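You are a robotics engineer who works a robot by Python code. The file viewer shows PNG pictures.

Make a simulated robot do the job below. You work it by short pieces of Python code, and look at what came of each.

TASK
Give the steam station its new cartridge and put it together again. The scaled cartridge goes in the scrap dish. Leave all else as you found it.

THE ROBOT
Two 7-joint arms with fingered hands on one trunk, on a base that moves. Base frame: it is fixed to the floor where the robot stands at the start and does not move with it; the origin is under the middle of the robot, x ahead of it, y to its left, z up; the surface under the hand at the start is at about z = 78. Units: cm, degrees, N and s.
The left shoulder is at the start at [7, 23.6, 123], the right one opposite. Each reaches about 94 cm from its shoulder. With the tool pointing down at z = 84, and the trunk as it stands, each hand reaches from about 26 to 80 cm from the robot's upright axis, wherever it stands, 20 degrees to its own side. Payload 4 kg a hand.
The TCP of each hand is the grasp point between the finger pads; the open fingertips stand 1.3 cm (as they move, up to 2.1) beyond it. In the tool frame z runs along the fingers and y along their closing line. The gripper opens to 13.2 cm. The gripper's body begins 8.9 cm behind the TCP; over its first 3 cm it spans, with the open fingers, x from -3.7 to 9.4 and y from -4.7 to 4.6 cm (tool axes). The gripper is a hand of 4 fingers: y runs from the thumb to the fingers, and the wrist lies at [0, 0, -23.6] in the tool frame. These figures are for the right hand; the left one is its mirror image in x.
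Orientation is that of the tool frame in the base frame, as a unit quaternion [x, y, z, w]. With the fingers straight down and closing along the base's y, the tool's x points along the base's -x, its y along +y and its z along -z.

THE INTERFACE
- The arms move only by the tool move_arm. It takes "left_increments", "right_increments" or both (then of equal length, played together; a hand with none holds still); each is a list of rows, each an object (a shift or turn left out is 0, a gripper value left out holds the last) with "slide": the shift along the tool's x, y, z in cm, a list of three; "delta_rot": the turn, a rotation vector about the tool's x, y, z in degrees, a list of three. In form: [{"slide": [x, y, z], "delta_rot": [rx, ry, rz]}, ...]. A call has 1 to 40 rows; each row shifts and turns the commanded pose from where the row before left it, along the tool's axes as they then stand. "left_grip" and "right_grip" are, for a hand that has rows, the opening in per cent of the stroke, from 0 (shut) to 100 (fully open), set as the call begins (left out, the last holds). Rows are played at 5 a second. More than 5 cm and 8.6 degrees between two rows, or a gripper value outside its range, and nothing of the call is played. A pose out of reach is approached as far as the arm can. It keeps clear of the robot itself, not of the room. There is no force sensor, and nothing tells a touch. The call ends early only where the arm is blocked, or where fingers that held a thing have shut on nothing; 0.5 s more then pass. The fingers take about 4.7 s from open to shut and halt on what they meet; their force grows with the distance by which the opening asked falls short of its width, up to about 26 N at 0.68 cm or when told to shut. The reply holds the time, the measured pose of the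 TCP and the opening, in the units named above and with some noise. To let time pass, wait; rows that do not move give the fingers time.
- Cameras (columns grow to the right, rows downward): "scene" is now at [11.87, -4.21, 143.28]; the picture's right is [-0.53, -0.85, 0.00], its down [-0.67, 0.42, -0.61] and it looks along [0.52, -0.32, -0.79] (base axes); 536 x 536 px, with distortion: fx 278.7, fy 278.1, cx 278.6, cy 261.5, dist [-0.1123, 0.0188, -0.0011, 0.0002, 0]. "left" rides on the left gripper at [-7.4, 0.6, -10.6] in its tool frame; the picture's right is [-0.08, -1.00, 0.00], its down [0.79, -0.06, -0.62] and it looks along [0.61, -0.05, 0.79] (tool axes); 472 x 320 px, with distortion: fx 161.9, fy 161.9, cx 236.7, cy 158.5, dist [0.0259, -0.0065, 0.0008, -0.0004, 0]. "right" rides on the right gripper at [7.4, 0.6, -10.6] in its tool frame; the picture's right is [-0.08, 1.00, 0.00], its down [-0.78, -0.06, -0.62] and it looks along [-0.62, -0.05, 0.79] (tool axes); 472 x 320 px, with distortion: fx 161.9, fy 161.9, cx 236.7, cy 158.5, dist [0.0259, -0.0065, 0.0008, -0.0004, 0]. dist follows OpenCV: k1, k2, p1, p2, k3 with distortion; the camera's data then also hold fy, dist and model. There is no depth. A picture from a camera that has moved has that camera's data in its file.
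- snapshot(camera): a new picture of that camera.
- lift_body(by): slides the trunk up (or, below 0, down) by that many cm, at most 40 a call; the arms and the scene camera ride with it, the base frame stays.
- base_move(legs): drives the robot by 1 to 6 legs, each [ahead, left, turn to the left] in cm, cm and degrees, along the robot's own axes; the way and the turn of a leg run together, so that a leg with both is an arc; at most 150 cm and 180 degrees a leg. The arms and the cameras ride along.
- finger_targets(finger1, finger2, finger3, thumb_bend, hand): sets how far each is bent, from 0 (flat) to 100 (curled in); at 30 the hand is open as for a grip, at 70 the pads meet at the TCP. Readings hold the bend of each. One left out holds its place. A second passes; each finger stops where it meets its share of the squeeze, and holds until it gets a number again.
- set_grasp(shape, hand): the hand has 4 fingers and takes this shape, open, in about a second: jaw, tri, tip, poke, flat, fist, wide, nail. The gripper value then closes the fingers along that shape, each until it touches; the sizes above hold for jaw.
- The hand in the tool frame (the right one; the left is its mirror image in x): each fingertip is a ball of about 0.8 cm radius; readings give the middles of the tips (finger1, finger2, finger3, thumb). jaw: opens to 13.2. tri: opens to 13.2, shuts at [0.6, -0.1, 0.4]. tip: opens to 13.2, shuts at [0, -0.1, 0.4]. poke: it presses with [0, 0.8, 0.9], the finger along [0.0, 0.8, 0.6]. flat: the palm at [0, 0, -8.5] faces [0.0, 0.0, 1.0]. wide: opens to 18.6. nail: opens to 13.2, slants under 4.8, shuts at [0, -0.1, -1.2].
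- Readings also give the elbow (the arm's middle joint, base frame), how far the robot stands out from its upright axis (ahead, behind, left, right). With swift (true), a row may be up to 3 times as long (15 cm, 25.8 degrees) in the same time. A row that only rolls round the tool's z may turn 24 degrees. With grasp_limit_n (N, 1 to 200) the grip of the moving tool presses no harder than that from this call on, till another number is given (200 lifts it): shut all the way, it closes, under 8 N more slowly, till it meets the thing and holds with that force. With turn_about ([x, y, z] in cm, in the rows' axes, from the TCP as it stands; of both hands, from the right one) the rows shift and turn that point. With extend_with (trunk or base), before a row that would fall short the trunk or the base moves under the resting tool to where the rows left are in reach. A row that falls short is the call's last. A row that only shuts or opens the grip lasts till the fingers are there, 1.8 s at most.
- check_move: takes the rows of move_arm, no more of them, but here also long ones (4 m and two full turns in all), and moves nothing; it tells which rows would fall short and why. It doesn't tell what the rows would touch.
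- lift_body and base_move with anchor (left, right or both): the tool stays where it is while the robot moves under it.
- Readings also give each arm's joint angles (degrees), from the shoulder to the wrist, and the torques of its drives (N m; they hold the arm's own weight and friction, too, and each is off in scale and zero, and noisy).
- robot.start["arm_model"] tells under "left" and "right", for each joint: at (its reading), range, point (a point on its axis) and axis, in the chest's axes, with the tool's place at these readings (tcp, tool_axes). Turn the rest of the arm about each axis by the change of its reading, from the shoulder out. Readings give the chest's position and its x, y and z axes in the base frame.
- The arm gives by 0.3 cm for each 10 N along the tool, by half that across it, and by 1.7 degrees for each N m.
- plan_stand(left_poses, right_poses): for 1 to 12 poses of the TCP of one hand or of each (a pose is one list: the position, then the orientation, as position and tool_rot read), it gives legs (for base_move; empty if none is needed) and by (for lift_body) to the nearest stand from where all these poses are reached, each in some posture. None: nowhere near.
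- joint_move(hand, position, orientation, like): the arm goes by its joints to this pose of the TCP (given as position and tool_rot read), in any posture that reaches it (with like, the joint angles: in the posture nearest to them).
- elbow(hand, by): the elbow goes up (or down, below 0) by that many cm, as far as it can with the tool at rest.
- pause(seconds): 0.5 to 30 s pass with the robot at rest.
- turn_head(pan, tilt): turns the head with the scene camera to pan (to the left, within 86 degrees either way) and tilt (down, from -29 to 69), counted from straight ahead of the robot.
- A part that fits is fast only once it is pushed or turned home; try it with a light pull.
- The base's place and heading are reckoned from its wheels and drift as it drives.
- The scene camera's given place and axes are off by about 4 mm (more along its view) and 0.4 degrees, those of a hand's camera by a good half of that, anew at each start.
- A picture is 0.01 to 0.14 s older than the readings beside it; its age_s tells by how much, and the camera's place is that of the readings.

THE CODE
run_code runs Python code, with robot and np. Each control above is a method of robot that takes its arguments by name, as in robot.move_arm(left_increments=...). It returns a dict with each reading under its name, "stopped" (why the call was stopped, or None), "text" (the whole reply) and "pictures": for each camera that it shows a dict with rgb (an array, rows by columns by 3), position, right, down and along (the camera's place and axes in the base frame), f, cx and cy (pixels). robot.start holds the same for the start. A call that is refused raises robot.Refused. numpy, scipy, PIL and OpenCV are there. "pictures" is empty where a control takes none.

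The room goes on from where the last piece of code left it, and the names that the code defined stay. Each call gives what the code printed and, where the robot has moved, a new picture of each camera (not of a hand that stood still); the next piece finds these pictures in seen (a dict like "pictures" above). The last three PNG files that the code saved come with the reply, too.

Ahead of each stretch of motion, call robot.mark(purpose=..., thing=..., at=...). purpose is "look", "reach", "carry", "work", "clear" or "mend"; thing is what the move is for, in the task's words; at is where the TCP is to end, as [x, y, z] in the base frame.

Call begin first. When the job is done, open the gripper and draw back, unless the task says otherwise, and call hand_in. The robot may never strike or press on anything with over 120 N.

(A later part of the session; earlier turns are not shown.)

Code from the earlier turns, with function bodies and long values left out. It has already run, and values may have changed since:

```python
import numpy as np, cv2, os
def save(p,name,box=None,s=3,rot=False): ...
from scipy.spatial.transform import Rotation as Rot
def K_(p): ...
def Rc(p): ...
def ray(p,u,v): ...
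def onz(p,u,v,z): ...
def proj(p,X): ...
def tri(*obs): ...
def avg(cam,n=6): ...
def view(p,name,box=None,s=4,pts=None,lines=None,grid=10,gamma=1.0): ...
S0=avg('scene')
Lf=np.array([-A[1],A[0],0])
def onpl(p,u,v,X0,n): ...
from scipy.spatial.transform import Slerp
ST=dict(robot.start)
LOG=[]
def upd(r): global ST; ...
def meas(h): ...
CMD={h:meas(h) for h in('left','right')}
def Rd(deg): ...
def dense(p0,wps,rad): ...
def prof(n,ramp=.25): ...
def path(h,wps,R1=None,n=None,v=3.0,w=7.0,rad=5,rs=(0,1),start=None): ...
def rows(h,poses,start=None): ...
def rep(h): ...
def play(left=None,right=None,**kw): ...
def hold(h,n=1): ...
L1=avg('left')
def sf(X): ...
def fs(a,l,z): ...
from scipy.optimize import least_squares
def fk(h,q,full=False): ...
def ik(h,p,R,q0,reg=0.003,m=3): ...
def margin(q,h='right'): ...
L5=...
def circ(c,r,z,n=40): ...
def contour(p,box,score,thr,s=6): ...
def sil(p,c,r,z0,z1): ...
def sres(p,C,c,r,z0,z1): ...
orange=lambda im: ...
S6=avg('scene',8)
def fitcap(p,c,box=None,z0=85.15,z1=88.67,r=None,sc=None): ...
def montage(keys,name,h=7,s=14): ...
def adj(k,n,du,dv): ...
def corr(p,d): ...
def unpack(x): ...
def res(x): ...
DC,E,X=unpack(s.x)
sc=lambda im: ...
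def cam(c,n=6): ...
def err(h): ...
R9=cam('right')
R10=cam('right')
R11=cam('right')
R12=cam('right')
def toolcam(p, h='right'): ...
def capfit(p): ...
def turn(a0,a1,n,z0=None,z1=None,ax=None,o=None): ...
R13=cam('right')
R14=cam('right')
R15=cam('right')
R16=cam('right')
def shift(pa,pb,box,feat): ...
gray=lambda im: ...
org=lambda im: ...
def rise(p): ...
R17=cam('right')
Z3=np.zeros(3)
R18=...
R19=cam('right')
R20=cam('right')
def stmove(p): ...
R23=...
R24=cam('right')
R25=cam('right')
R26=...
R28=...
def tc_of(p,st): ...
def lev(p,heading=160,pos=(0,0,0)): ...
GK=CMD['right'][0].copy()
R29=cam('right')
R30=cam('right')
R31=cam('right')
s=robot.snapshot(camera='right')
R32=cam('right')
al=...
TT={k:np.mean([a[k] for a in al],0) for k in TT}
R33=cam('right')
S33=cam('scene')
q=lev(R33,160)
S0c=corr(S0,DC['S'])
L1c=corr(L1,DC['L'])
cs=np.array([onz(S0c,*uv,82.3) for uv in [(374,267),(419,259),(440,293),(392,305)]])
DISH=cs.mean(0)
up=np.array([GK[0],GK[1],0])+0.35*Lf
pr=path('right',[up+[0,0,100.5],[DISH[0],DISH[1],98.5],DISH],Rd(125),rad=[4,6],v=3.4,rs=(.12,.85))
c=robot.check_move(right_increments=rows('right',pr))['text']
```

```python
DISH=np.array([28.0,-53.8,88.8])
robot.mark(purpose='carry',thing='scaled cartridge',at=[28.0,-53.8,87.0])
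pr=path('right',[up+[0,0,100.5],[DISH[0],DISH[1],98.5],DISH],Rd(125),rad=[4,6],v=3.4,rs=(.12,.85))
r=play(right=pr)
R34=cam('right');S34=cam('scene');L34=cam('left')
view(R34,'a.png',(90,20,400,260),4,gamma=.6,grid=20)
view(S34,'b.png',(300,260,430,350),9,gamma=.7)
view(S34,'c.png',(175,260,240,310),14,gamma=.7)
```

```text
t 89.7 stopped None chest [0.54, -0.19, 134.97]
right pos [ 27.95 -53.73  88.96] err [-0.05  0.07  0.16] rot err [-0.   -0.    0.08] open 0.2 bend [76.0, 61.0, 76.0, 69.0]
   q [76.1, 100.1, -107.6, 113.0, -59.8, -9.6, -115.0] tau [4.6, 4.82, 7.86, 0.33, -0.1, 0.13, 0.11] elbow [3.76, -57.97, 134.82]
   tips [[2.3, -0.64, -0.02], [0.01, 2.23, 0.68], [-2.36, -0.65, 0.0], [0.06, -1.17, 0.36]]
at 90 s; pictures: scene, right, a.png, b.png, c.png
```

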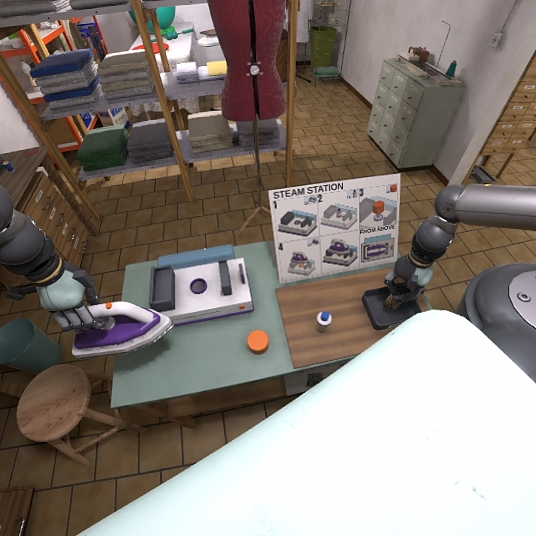

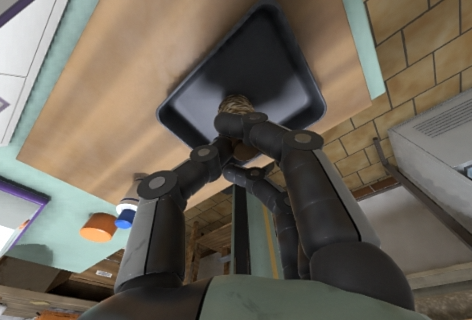

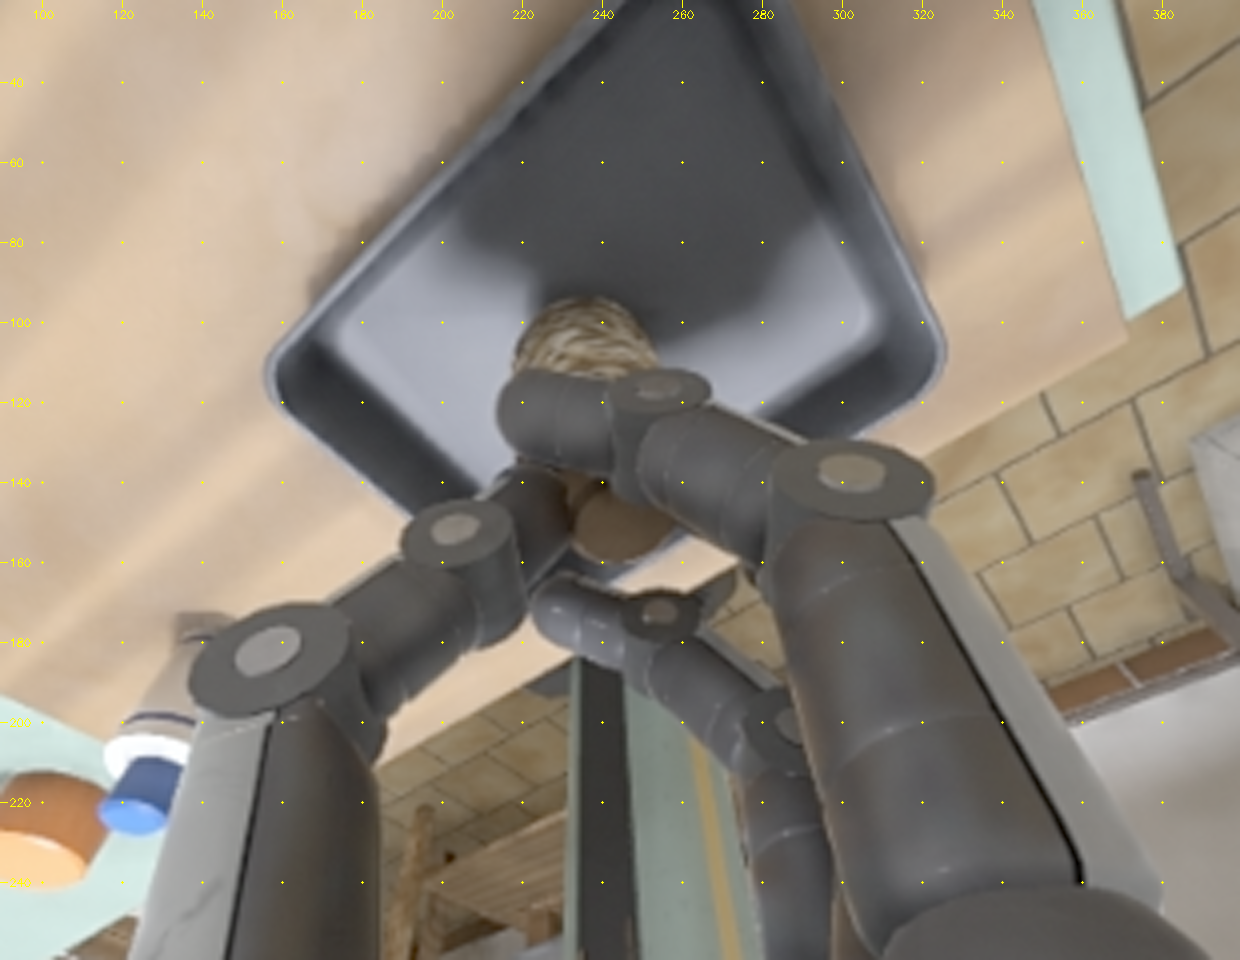

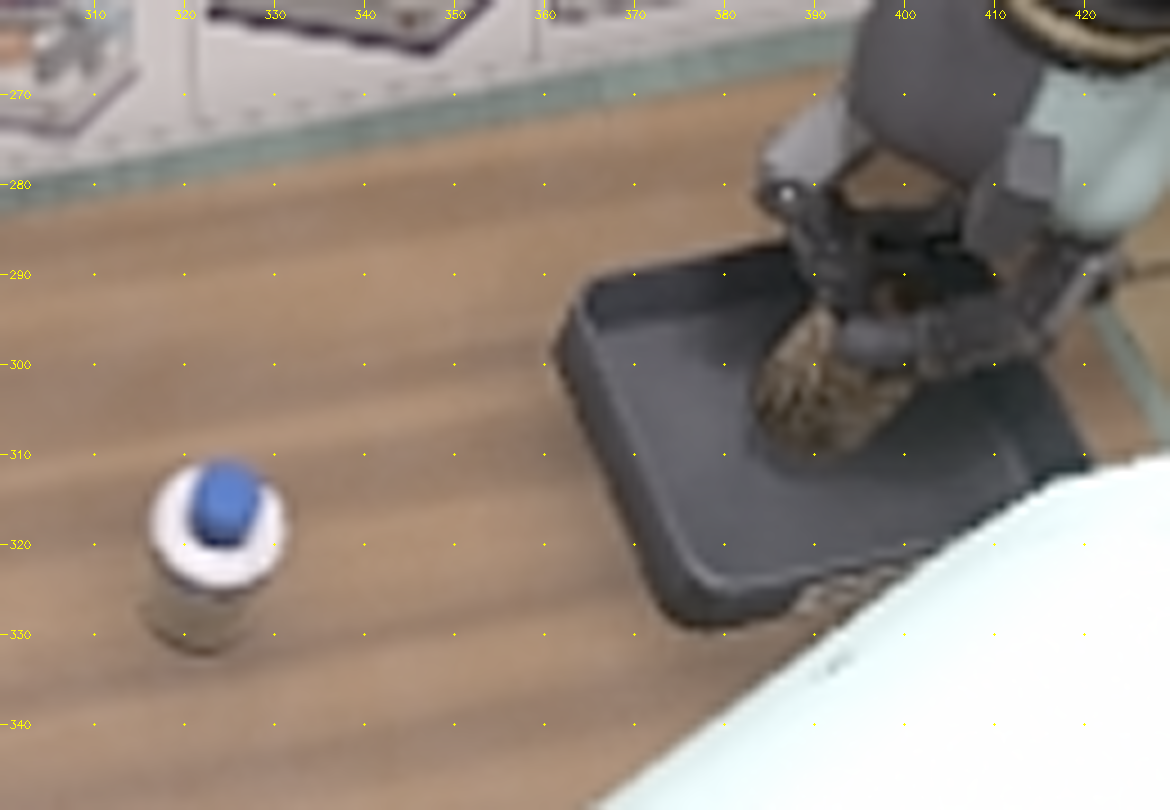

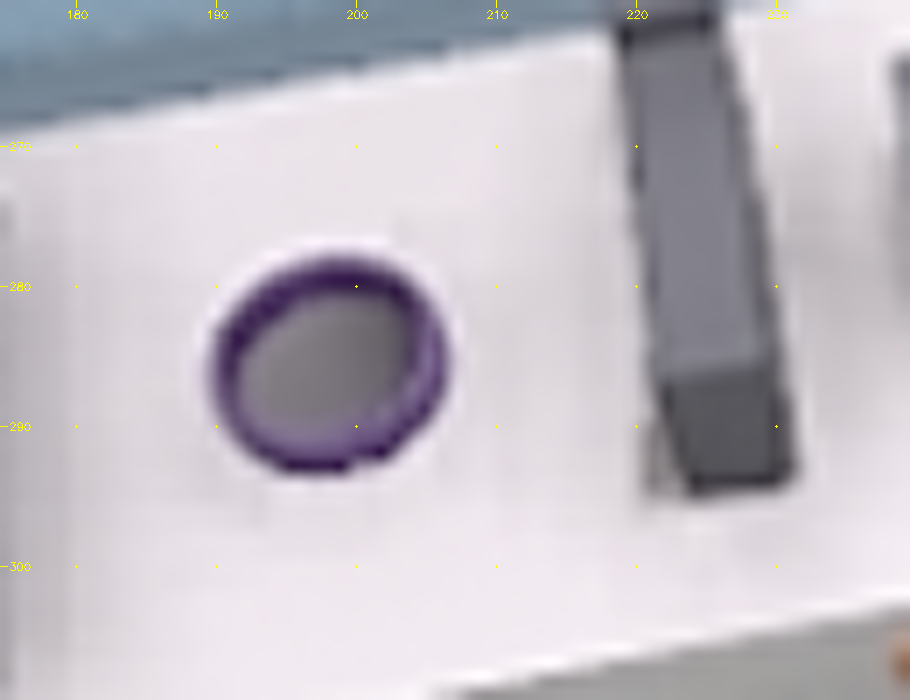

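```python
r=play(right=path('right',[[DISH[0],DISH[1],86.9]],n=4))
R35=cam('right');S35=cam('scene')
view(R35,'a.png',(170,60,310,200),7,gamma=.6)
view(S35,'b.png',(350,270,430,340),12,gamma=.6)
view(R34,'c.png',(170,60,310,200),7,gamma=.6)
```

```text
t 90.9 stopped None chest [0.5, -0.0, 134.99]
right pos [ 27.93 -53.72  86.99] err [-0.07  0.08  0.09] rot err [-0.   -0.    0.08] open 0.19 bend [76.0, 62.0, 76.0, 69.0]
   q [74.1, 98.2, -109.6, 111.1, -55.6, -10.0, -115.6] tau [3.45, 4.9, 5.6, -0.62, -0.09, 0.07, 0.09] elbow [4.97, -58.34, 134.62]
   tips [[2.3, -0.64, -0.02], [0.03, 2.06, 0.79], [-2.36, -0.65, 0.0], [-0.05, -1.23, 0.42]]
at 91 s; pictures: scene, right, a.png, b.png, c.png
```

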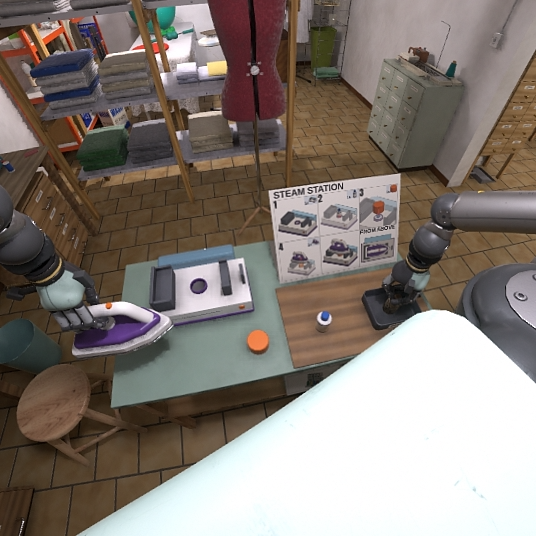

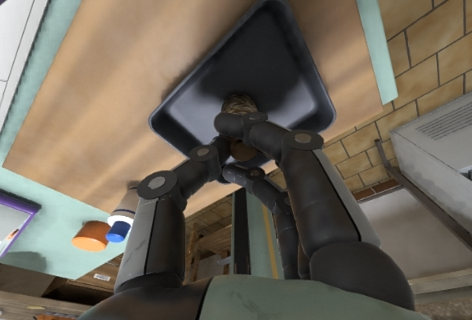

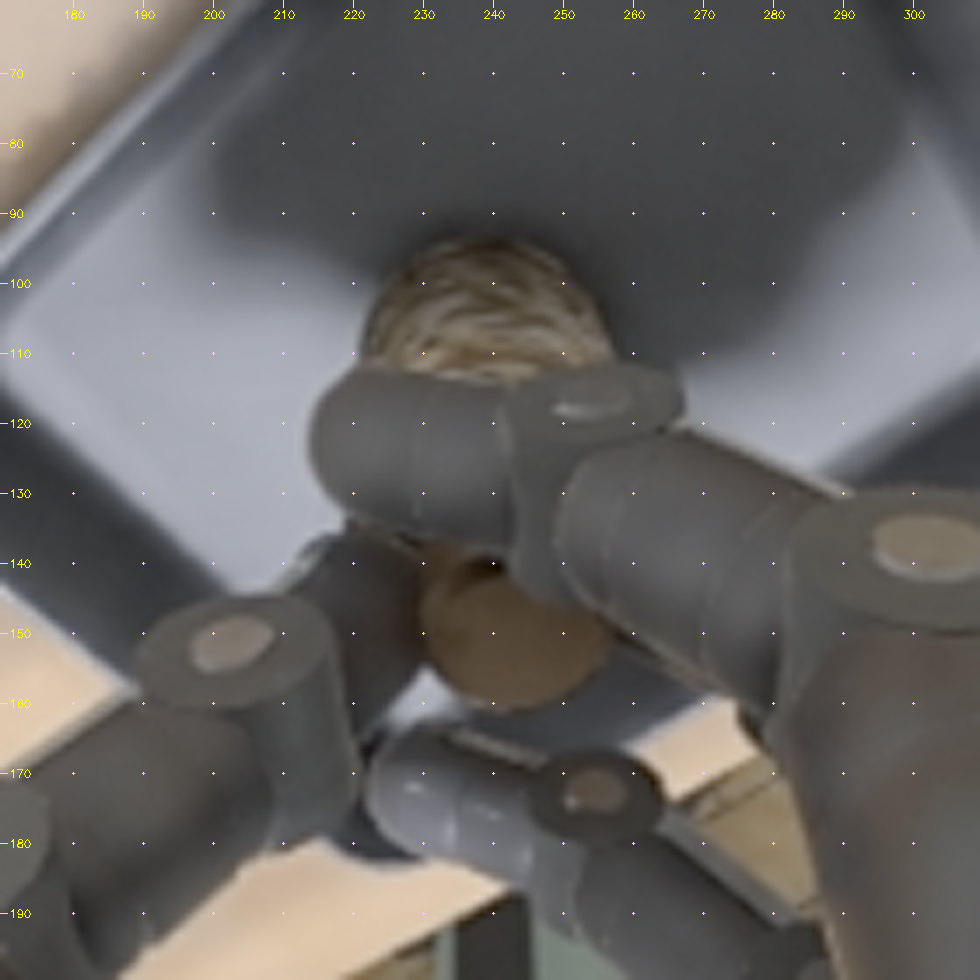

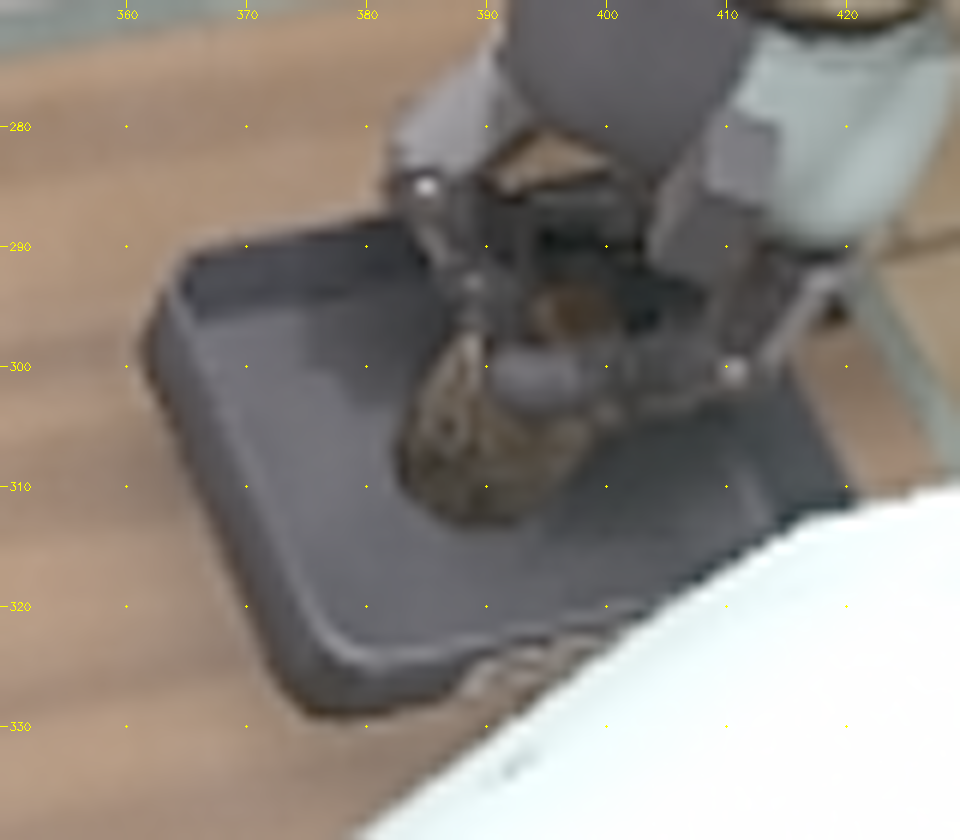

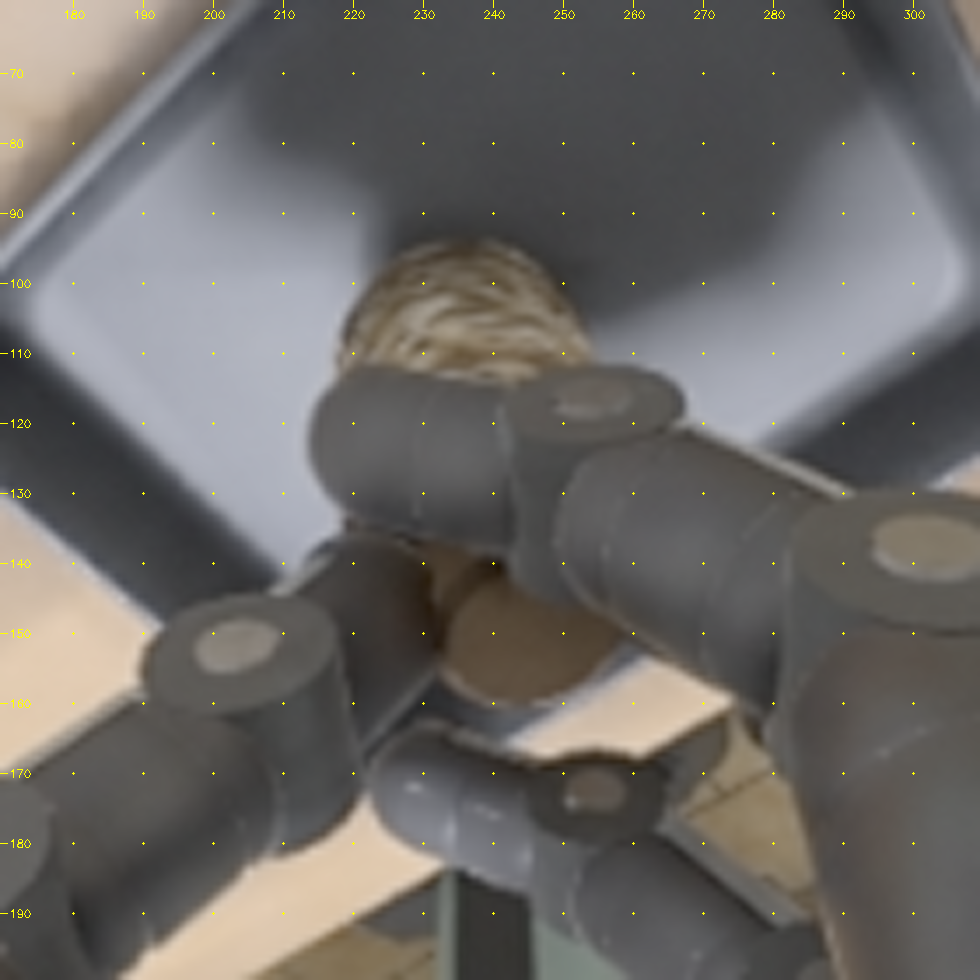

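```python
robot.mark(purpose='clear',thing='scaled cartridge',at=[28.0,-53.8,91.0])
r=play(right=hold('right'),right_grip=32)
NEW=np.array([34.43,-33.27,86.2])
if ST['right_opening']>3.4:
    robot.mark(purpose='reach',thing='new cartridge',at=[float(v) for v in NEW])
    pr=path('right',[[DISH[0],DISH[1],93],[NEW[0],NEW[1],92.5],[NEW[0],NEW[1],89.3]],Rd(135),rad=[3,3],v=2.8,rs=(.2,.9))
    c=robot.check_move(right_increments=rows('right',pr))['text'];print(c)
    if 'every row' in c:
        r=play(right=pr)
        R36=cam('right');S36=cam('scene');x=NEW
        ln=[circ(x,1.1,86.6),circ(x,2,84.55),circ(x,2,78.67)]
        q=lev(R36,135,meas('right')[0])
        view(q,'a.png',(170,60,310,200),7,lines=ln)
        view(S36,'b.png',(295,270,425,350),9,lines=ln,gamma=.8)
```

```text
t 92.8 stopped None chest [0.51, -0.22, 135.0]
right pos [ 27.86 -53.71  86.94] err [-0.14  0.09  0.04] rot err [-0.   -0.    0.08] open 4.4 bend [57.0, 55.0, 58.0, 57.0]
   q [74.0, 98.1, -109.8, 111.0, -55.4, -10.0, -115.7] tau [5.27, 5.4, 7.22, 0.0, -0.05, 0.19, 0.07] elbow [4.94, -58.61, 134.71]
   tips [[2.34, 2.9, 0.54], [0.0, 3.32, 0.53], [-2.39, 2.99, 0.54], [0.0, -3.07, 0.36]]
every row is in reach
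right fingertips at the last pose, as now bent (base frame): [[33.9, -37.0, 88.9], [32.0, -35.6, 88.9], [30.7, -33.7, 88.9], [36.6, -31.1, 89.1]]
t 96.1 stopped None chest [0.66, -0.12, 134.98]
right pos [ 34.33 -33.19  89.18] err [-0.1   0.08 -0.12] rot err [-0.   -0.   -0.18] open 4.26 bend [57.0, 57.0, 57.0, 57.0]
   q [76.9, 71.8, -106.0, 126.6, -68.8, -20.1, -83.1] tau [11.59, 3.6, 6.98, 1.97, -0.13, 0.11, 0.11] elbow [20.33, -55.66, 131.24]
   tips [[2.34, 2.9, 0.54], [-0.04, 2.92, 0.54], [-2.39, 2.99, 0.54], [0.0, -3.07, 0.36]]
at 96 s; pictures: scene, right, a.png, b.png
```

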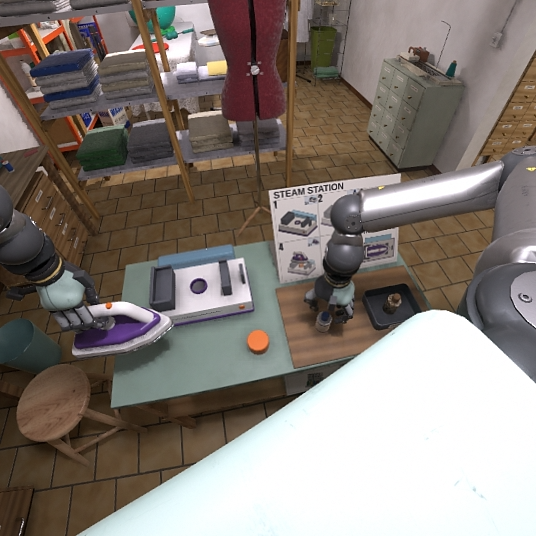

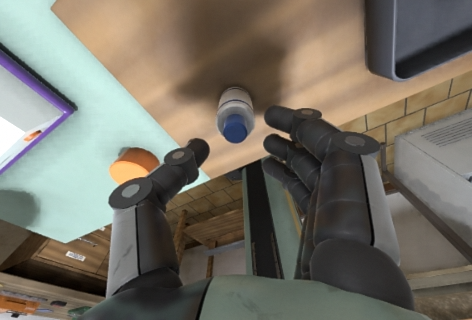

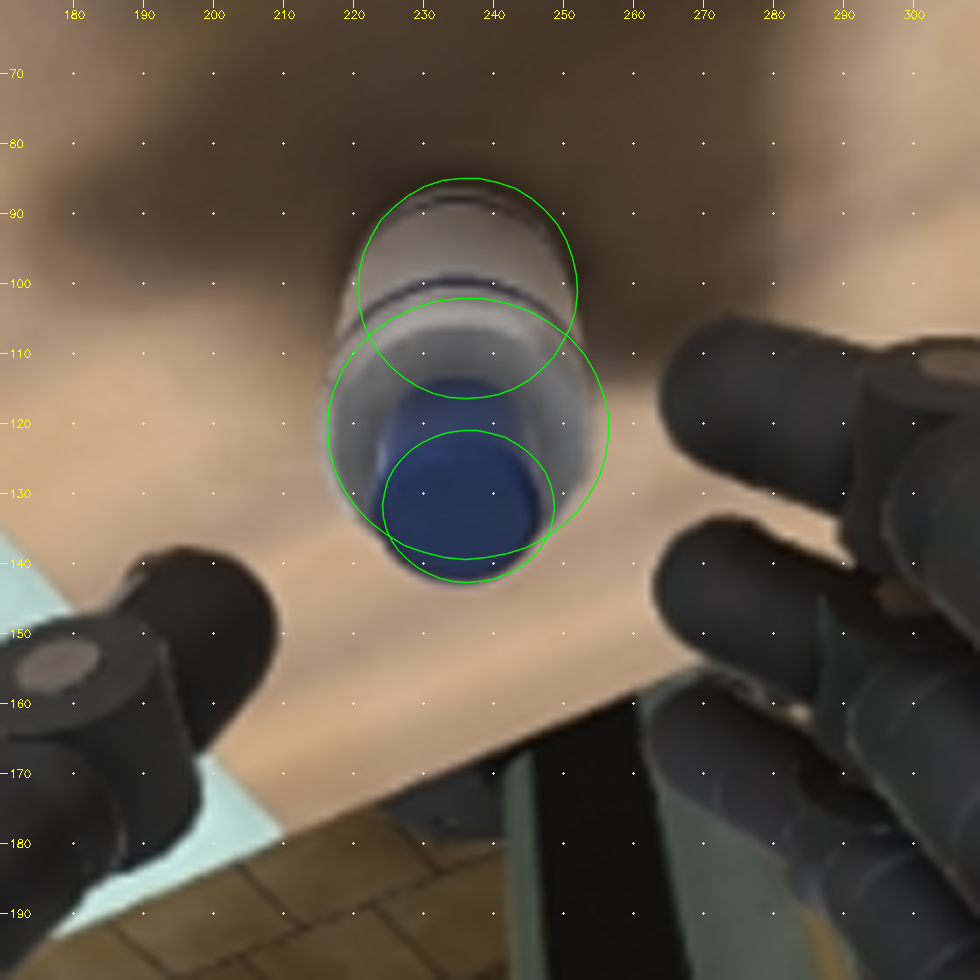

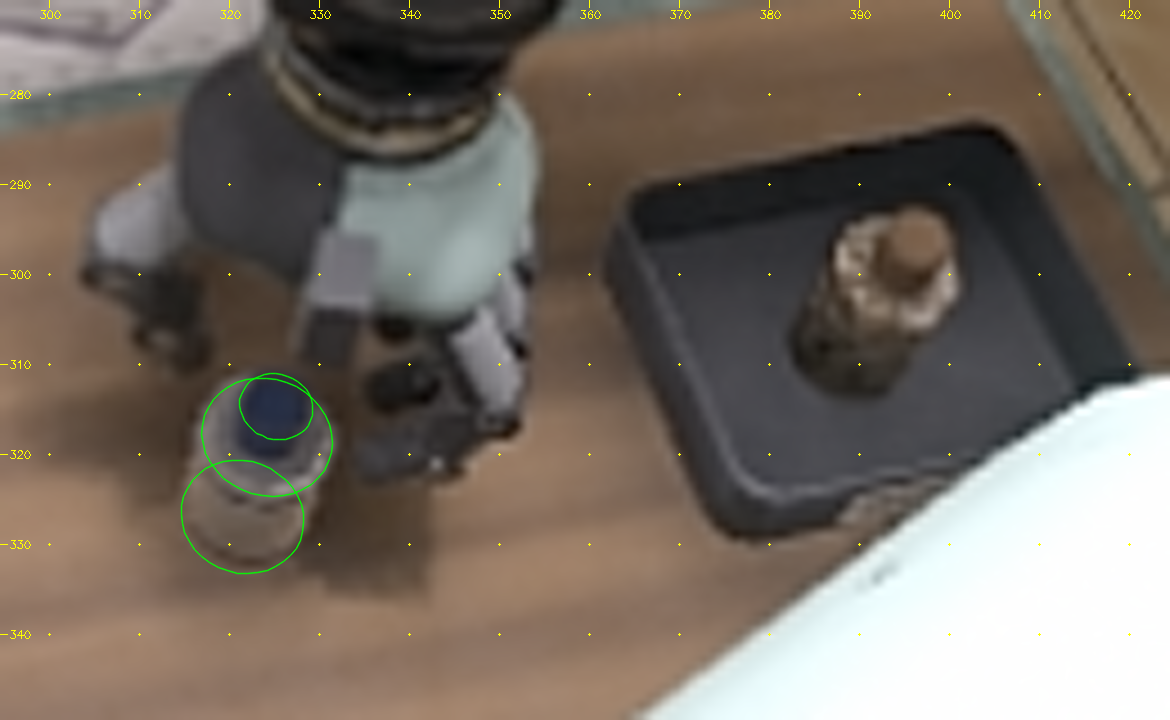

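```python
GN=NEW+[0.1,-0.04,0]
r=play(right=path('right',[GN],n=5),right_grip=26)
R37=cam('right')
r=play(right=hold('right'),right_grip=12)
R38=cam('right');S38=cam('scene');NEW_MEAS=meas('right')
z=NEW_MEAS[0][2];ln=[circ(Z3,1.1,86.6-z),circ(Z3,2,84.55-z),circ(Z3,2,78.67-z)]
view(lev(R37),'a.png',(180,75,300,185),8,lines=ln,gamma=.7)
view(lev(R38),'b.png',(180,75,300,185),8,lines=ln,gamma=.7)
```

```text
t 97.5 stopped None chest [0.67, -0.12, 134.98]
right pos [ 34.39 -33.27  86.31] err [-0.14  0.04  0.11] rot err [-0.   -0.   -0.28] open 3.48 bend [59.0, 60.0, 60.0, 59.0]
   q [73.1, 69.9, -107.2, 122.8, -64.1, -22.4, -86.2] tau [11.54, 4.05, 6.52, 2.17, 0.04, 0.09, 0.05] elbow [20.79, -55.15, 129.68]
   tips [[2.33, 2.49, 0.55], [0.02, 2.53, 0.47], [-2.26, 2.55, 0.53], [0.01, -2.66, 0.24]]
t 99.0 stopped None chest [0.65, -0.11, 134.98]
right pos [ 34.38 -33.28  86.36] err [-0.15  0.03  0.16] rot err [-0.11  0.04 -0.18] open 1.65 bend [71.0, 62.0, 70.0, 66.0]
   q [73.1, 69.9, -107.2, 122.8, -64.2, -22.4, -86.1] tau [11.94, 3.14, 6.84, 1.61, -0.02, 0.26, 0.14] elbow [20.95, -55.04, 129.67]
   tips [[2.3, 0.64, 0.18], [0.05, 2.12, 0.5], [-2.28, 1.03, 0.19], [-0.01, -1.31, 0.21]]
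at 99 s; pictures: scene, right, a.png, b.png
```

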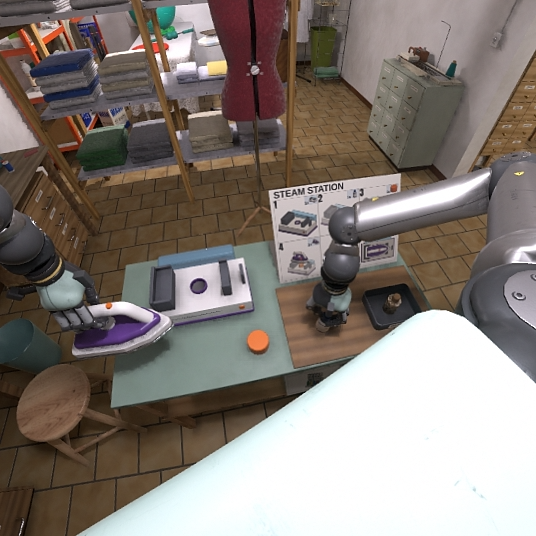

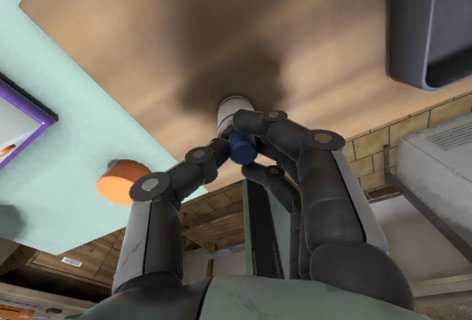

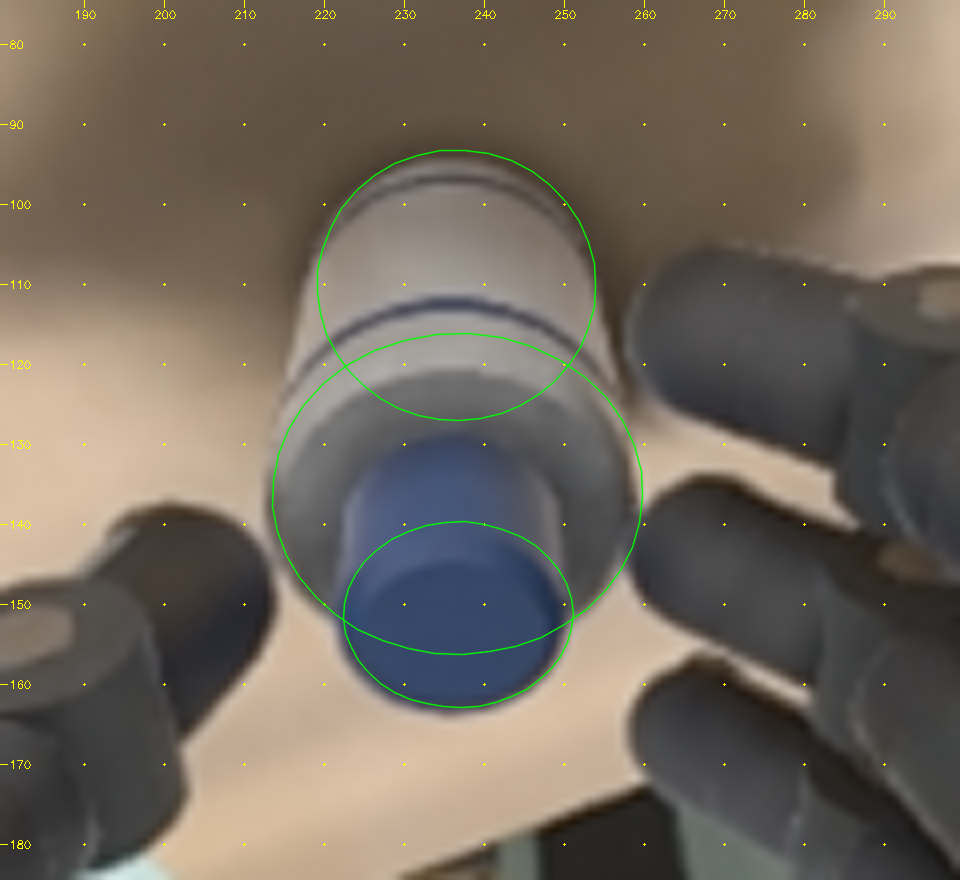

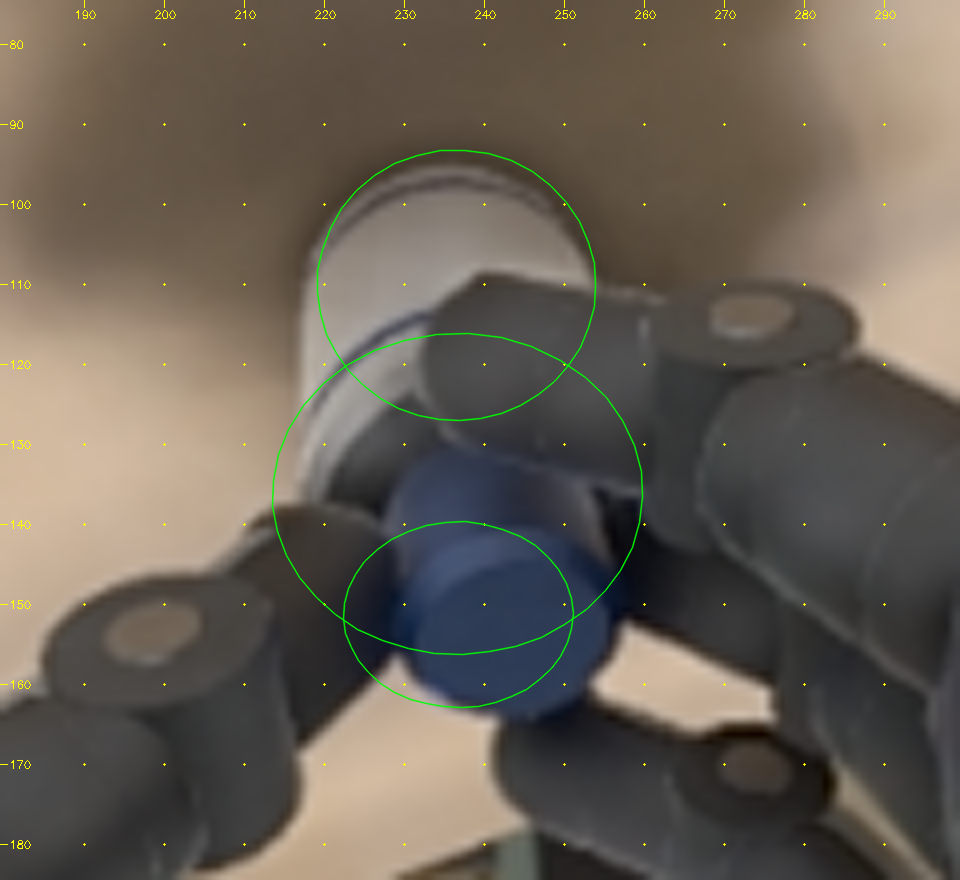

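```python
def cart_pose(bot_w,bot_t,ax_t,heading=160):
    ax_t=np.array(ax_t,float);ax_t/=np.linalg.norm(ax_t)
    v=np.cross(ax_t,[0,0,1.]);Rt=Rot.from_rotvec(v/max(np.linalg.norm(v),1e-9)*np.arcsin(np.linalg.norm(v)))
    R=Rd(heading)*Rt; return np.array(bot_w)-R.apply(bot_t),R
bot_t=np.array([-0.1,-0.02,7.6]);top_t=np.array([-0.03,0.5,-0.35])
SOCK=np.array([62.44,-7.83,85.85])
pT,RT=cart_pose(SOCK+[0,0,1.3],bot_t,bot_t-top_t)
robot.mark(purpose='carry',thing='new cartridge',at=[62.6,-7.4,87.4])
pr=path('right',[[GN[0],GN[1],99.5],[pT[0],pT[1],101],pT],RT,rad=[9,3.5],v=3.2,rs=(.15,.85))
for p,R in pr: print(sf(p+R.apply(bot_t)))
c=robot.check_move(right_increments=rows('right',pr))['text'];print(c)
if 'every row' in c:
    r=play(right=pr)
    R39=cam('right');S39=cam('scene',10)
    view(R39,'a.png',(190,65,290,175),9,gamma=.7)
    view(S39,'b.png',(170,245,235,305),14,gamma=.7)
```

```text
[-17.93 -19.13  79.12]
[-17.93 -19.13  80.21]
[-17.93 -19.13  81.85]
[-17.91 -19.09  84.04]
[-17.68 -18.65  86.74]
[-17.02 -17.41  89.42]
[-15.91 -15.3   91.25]
[-14.57 -12.74  92.09]
[-13.17 -10.07  92.31]
[-11.76  -7.39  92.43]
[-10.35  -4.71  92.55]
[-8.94 -2.03 92.67]
[-7.52  0.64 92.79]
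[-6.11  3.32 92.92]
[-4.69  6.   93.04]
[-3.28  8.68 93.16]
[-1.86 11.36 93.28]
[-0.7  13.6  92.41]
[-0.34 14.28 90.39]
[-0.34 14.3  88.76]
[-0.34 14.3  87.67]
[-0.34 14.3  87.15]
every row is in reach
right fingertips at the last pose, as now bent (base frame): [[64.5, -8.9, 94.7], [61.9, -9.4, 94.5], [60.1, -7.6, 94.7], [63.0, -6.2, 94.6]]
t 104.6 stopped None chest [0.83, 0.14, 134.9]
right pos [62.61 -7.46 94.83] err [-0.02 -0.07  0.09] rot err [ 0.21 -0.07  0.06] open 1.64 bend [67.0, 63.0, 65.0, 65.0]
   q [95.7, 3.3, -122.2, 61.5, -67.4, 18.4, -100.0] tau [25.4, 0.49, 6.86, -3.61, -0.15, 0.22, 0.11] elbow [41.75, -22.93, 136.8]
   tips [[2.36, 1.33, 0.48], [-0.02, 1.83, 0.57], [-2.31, 1.63, 0.54], [-0.01, -1.76, 0.47]]
at 105 s; pictures: scene, right, a.png, b.png
```

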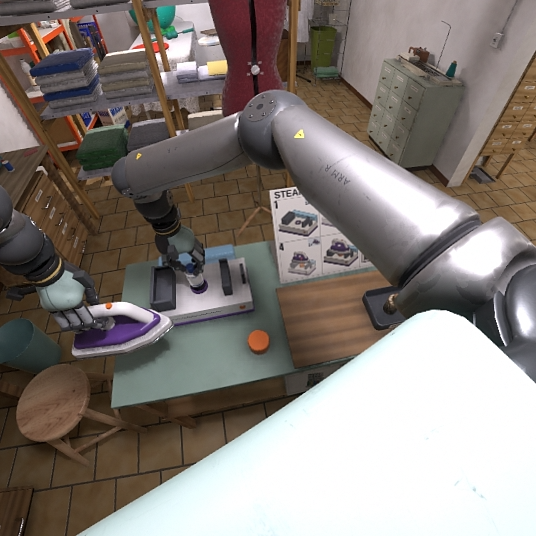

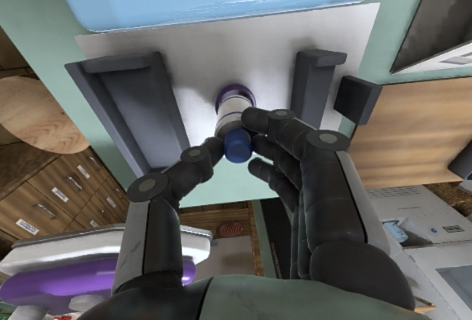

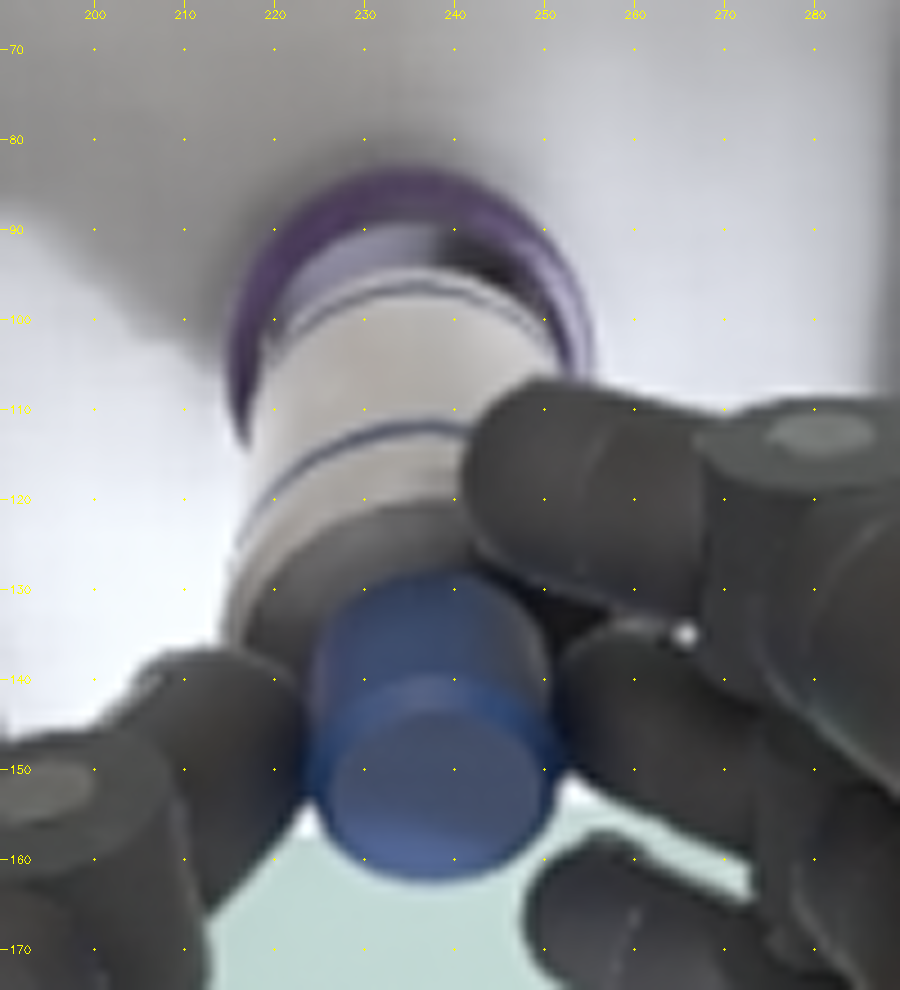

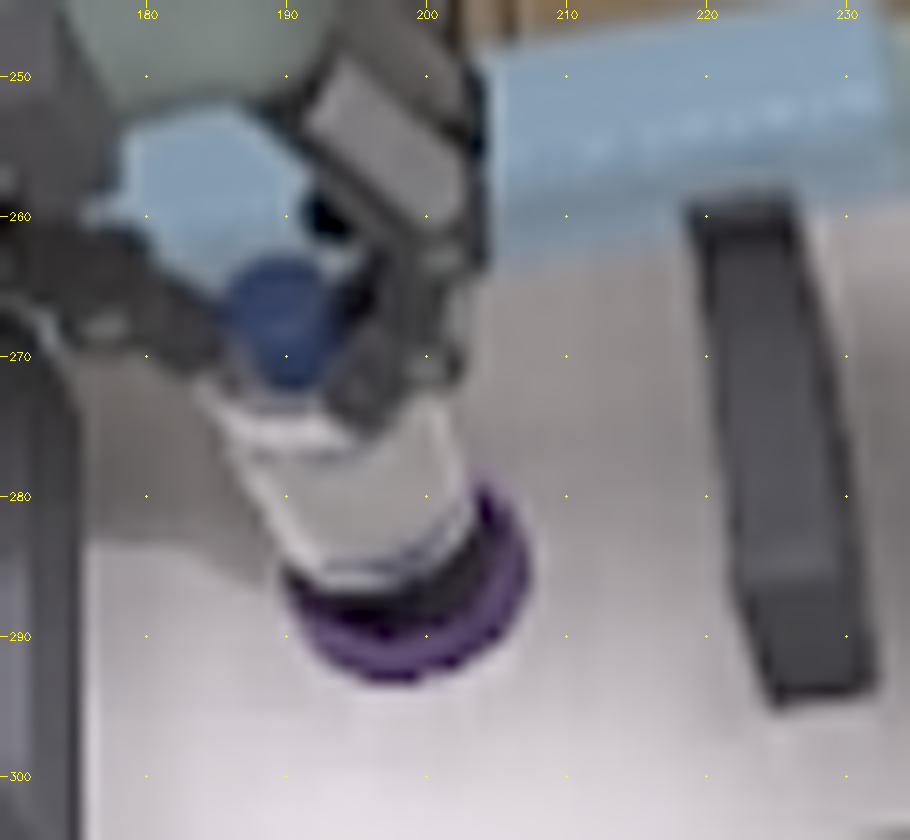

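```python
def tcam(p,P,R):
    q=dict(p)
    for k,v in TT.items(): q[k]=R.apply(v)
    q['position']=q['position']+P;return q
Pc,Rcmd=CMD['right'];Pm=meas('right')[0]
q=tcam(R39,Pm,Rcmd)
Cs=np.array([[235,83],[214.9,104],[255.6,104],[221.3,88.7],[249.3,89],[217,113.5]])
s=least_squares(lambda x:sres(q,Cs,x[:2],x[2],84.8,85.85),[62.44,-7.83,2.47],diff_step=1e-3);print('collar',s.x,s.fun);col=s.x
q29=tcam(R29,np.array([62.51,-7.84,87.27]),Rd(160))
bot_t=np.array([-0.1,-0.08,7.72]);top_t=np.array([-0.03,0.08,-0.3])
def tcirc(P,R,f,r):
    ax=(top_t-bot_t)/np.linalg.norm(top_t-bot_t);e1=np.cross(ax,[0,1,0]);e1/=np.linalg.norm(e1);e2=np.cross(ax,e1);t=np.linspace(0,2*np.pi,50)[:,None]
    return R.apply(bot_t+ax*f+r*(np.cos(t)*e1+np.sin(t)*e2))+P
ln=[circ(col,col[2],84.8),circ(col,2.14,85.85),tcirc(Pm,Rcmd,0.2,1.98),tcirc(Pm,Rcmd,4.9,2),tcirc(Pm,Rcmd,8.02,.9)]
view(q,'a.png',(190,65,290,175),9,gamma=.7,lines=ln)
view(S39,'b.png',(170,245,235,305),14,gamma=.7,lines=ln)
print('bottom',Pm+Rcmd.apply(bot_t))
```

```text
collar [62.56 -7.94  2.45] [ 0.13 -0.3  -0.01  0.03 -0.08  0.23]
bottom [62.43 -7.85 87.12]
at 105 s; pictures: a.png, b.png
```

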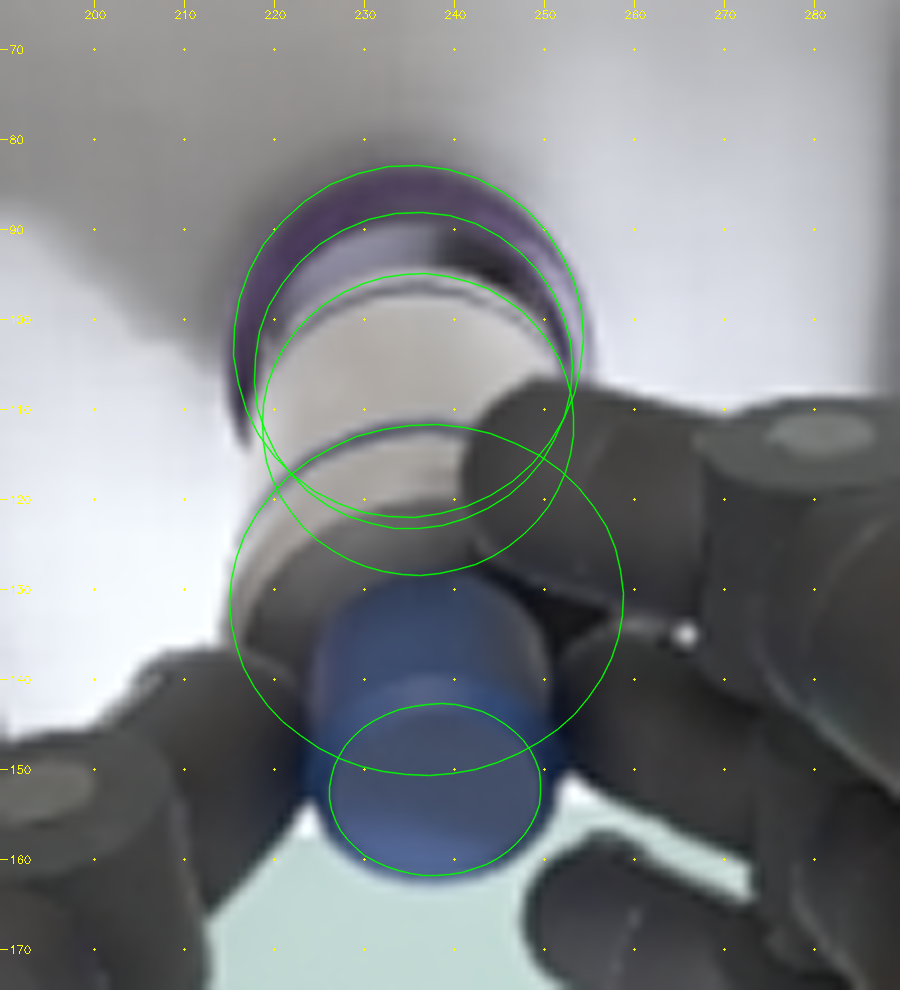

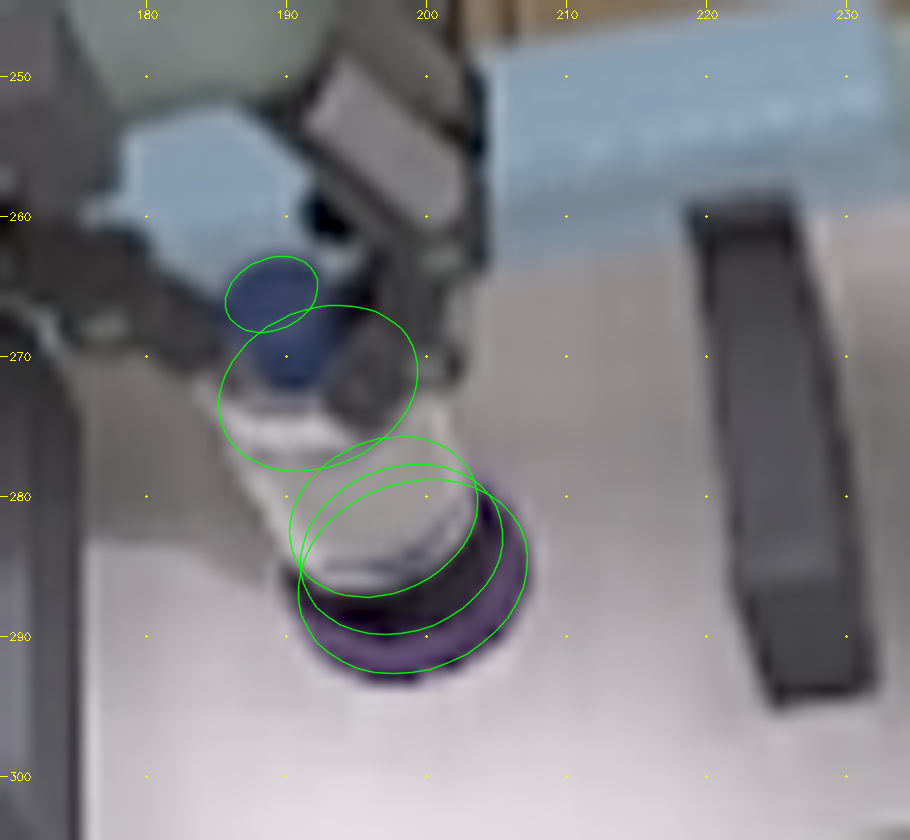

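```python
bot_t=np.array([-0.02,-0.08,7.72])
Bc=Pc+Rcmd.apply(bot_t);print(Bc)
Bc=Bc+[0.0,-0.02,0]
_,Rv=cart_pose(Bc,bot_t,bot_t-top_t)
sl=Slerp([0,1],Rot.concatenate([Rcmd,Rv]))
pr=[]
for zb,f in[(86.85,.35),(86.5,.75),(86.1,1),(85.65,1),(85.15,1),(84.65,1)]:
    R=sl(f);pr.append((np.array([Bc[0],Bc[1],zb])-R.apply(bot_t),R))
r=play(right=pr)
R40=cam('right');S40=cam('scene')
view(R40,'a.png',(190,65,290,175),9,gamma=.7)
view(S40,'b.png',(170,245,235,305),14,gamma=.7)
```

```text
[62.53 -7.81 87.03]
t 106.2 stopped None chest [0.84, 0.14, 134.9]
right pos [62.58 -7.87 92.43] err [-0.01 -0.1   0.06] rot err [-0.15 -0.01  0.08] open 1.72 bend [67.0, 63.0, 65.0, 65.0]
   q [93.3, 5.7, -121.9, 62.4, -63.8, 16.6, -100.4] tau [25.59, 1.06, 6.9, -3.4, -0.08, 0.07, 0.15] elbow [41.84, -24.15, 135.31]
   tips [[2.36, 1.33, 0.48], [-0.02, 1.83, 0.57], [-2.31, 1.63, 0.54], [0.0, -1.81, 0.24]]
at 106 s; pictures: scene, right, a.png, b.png
```

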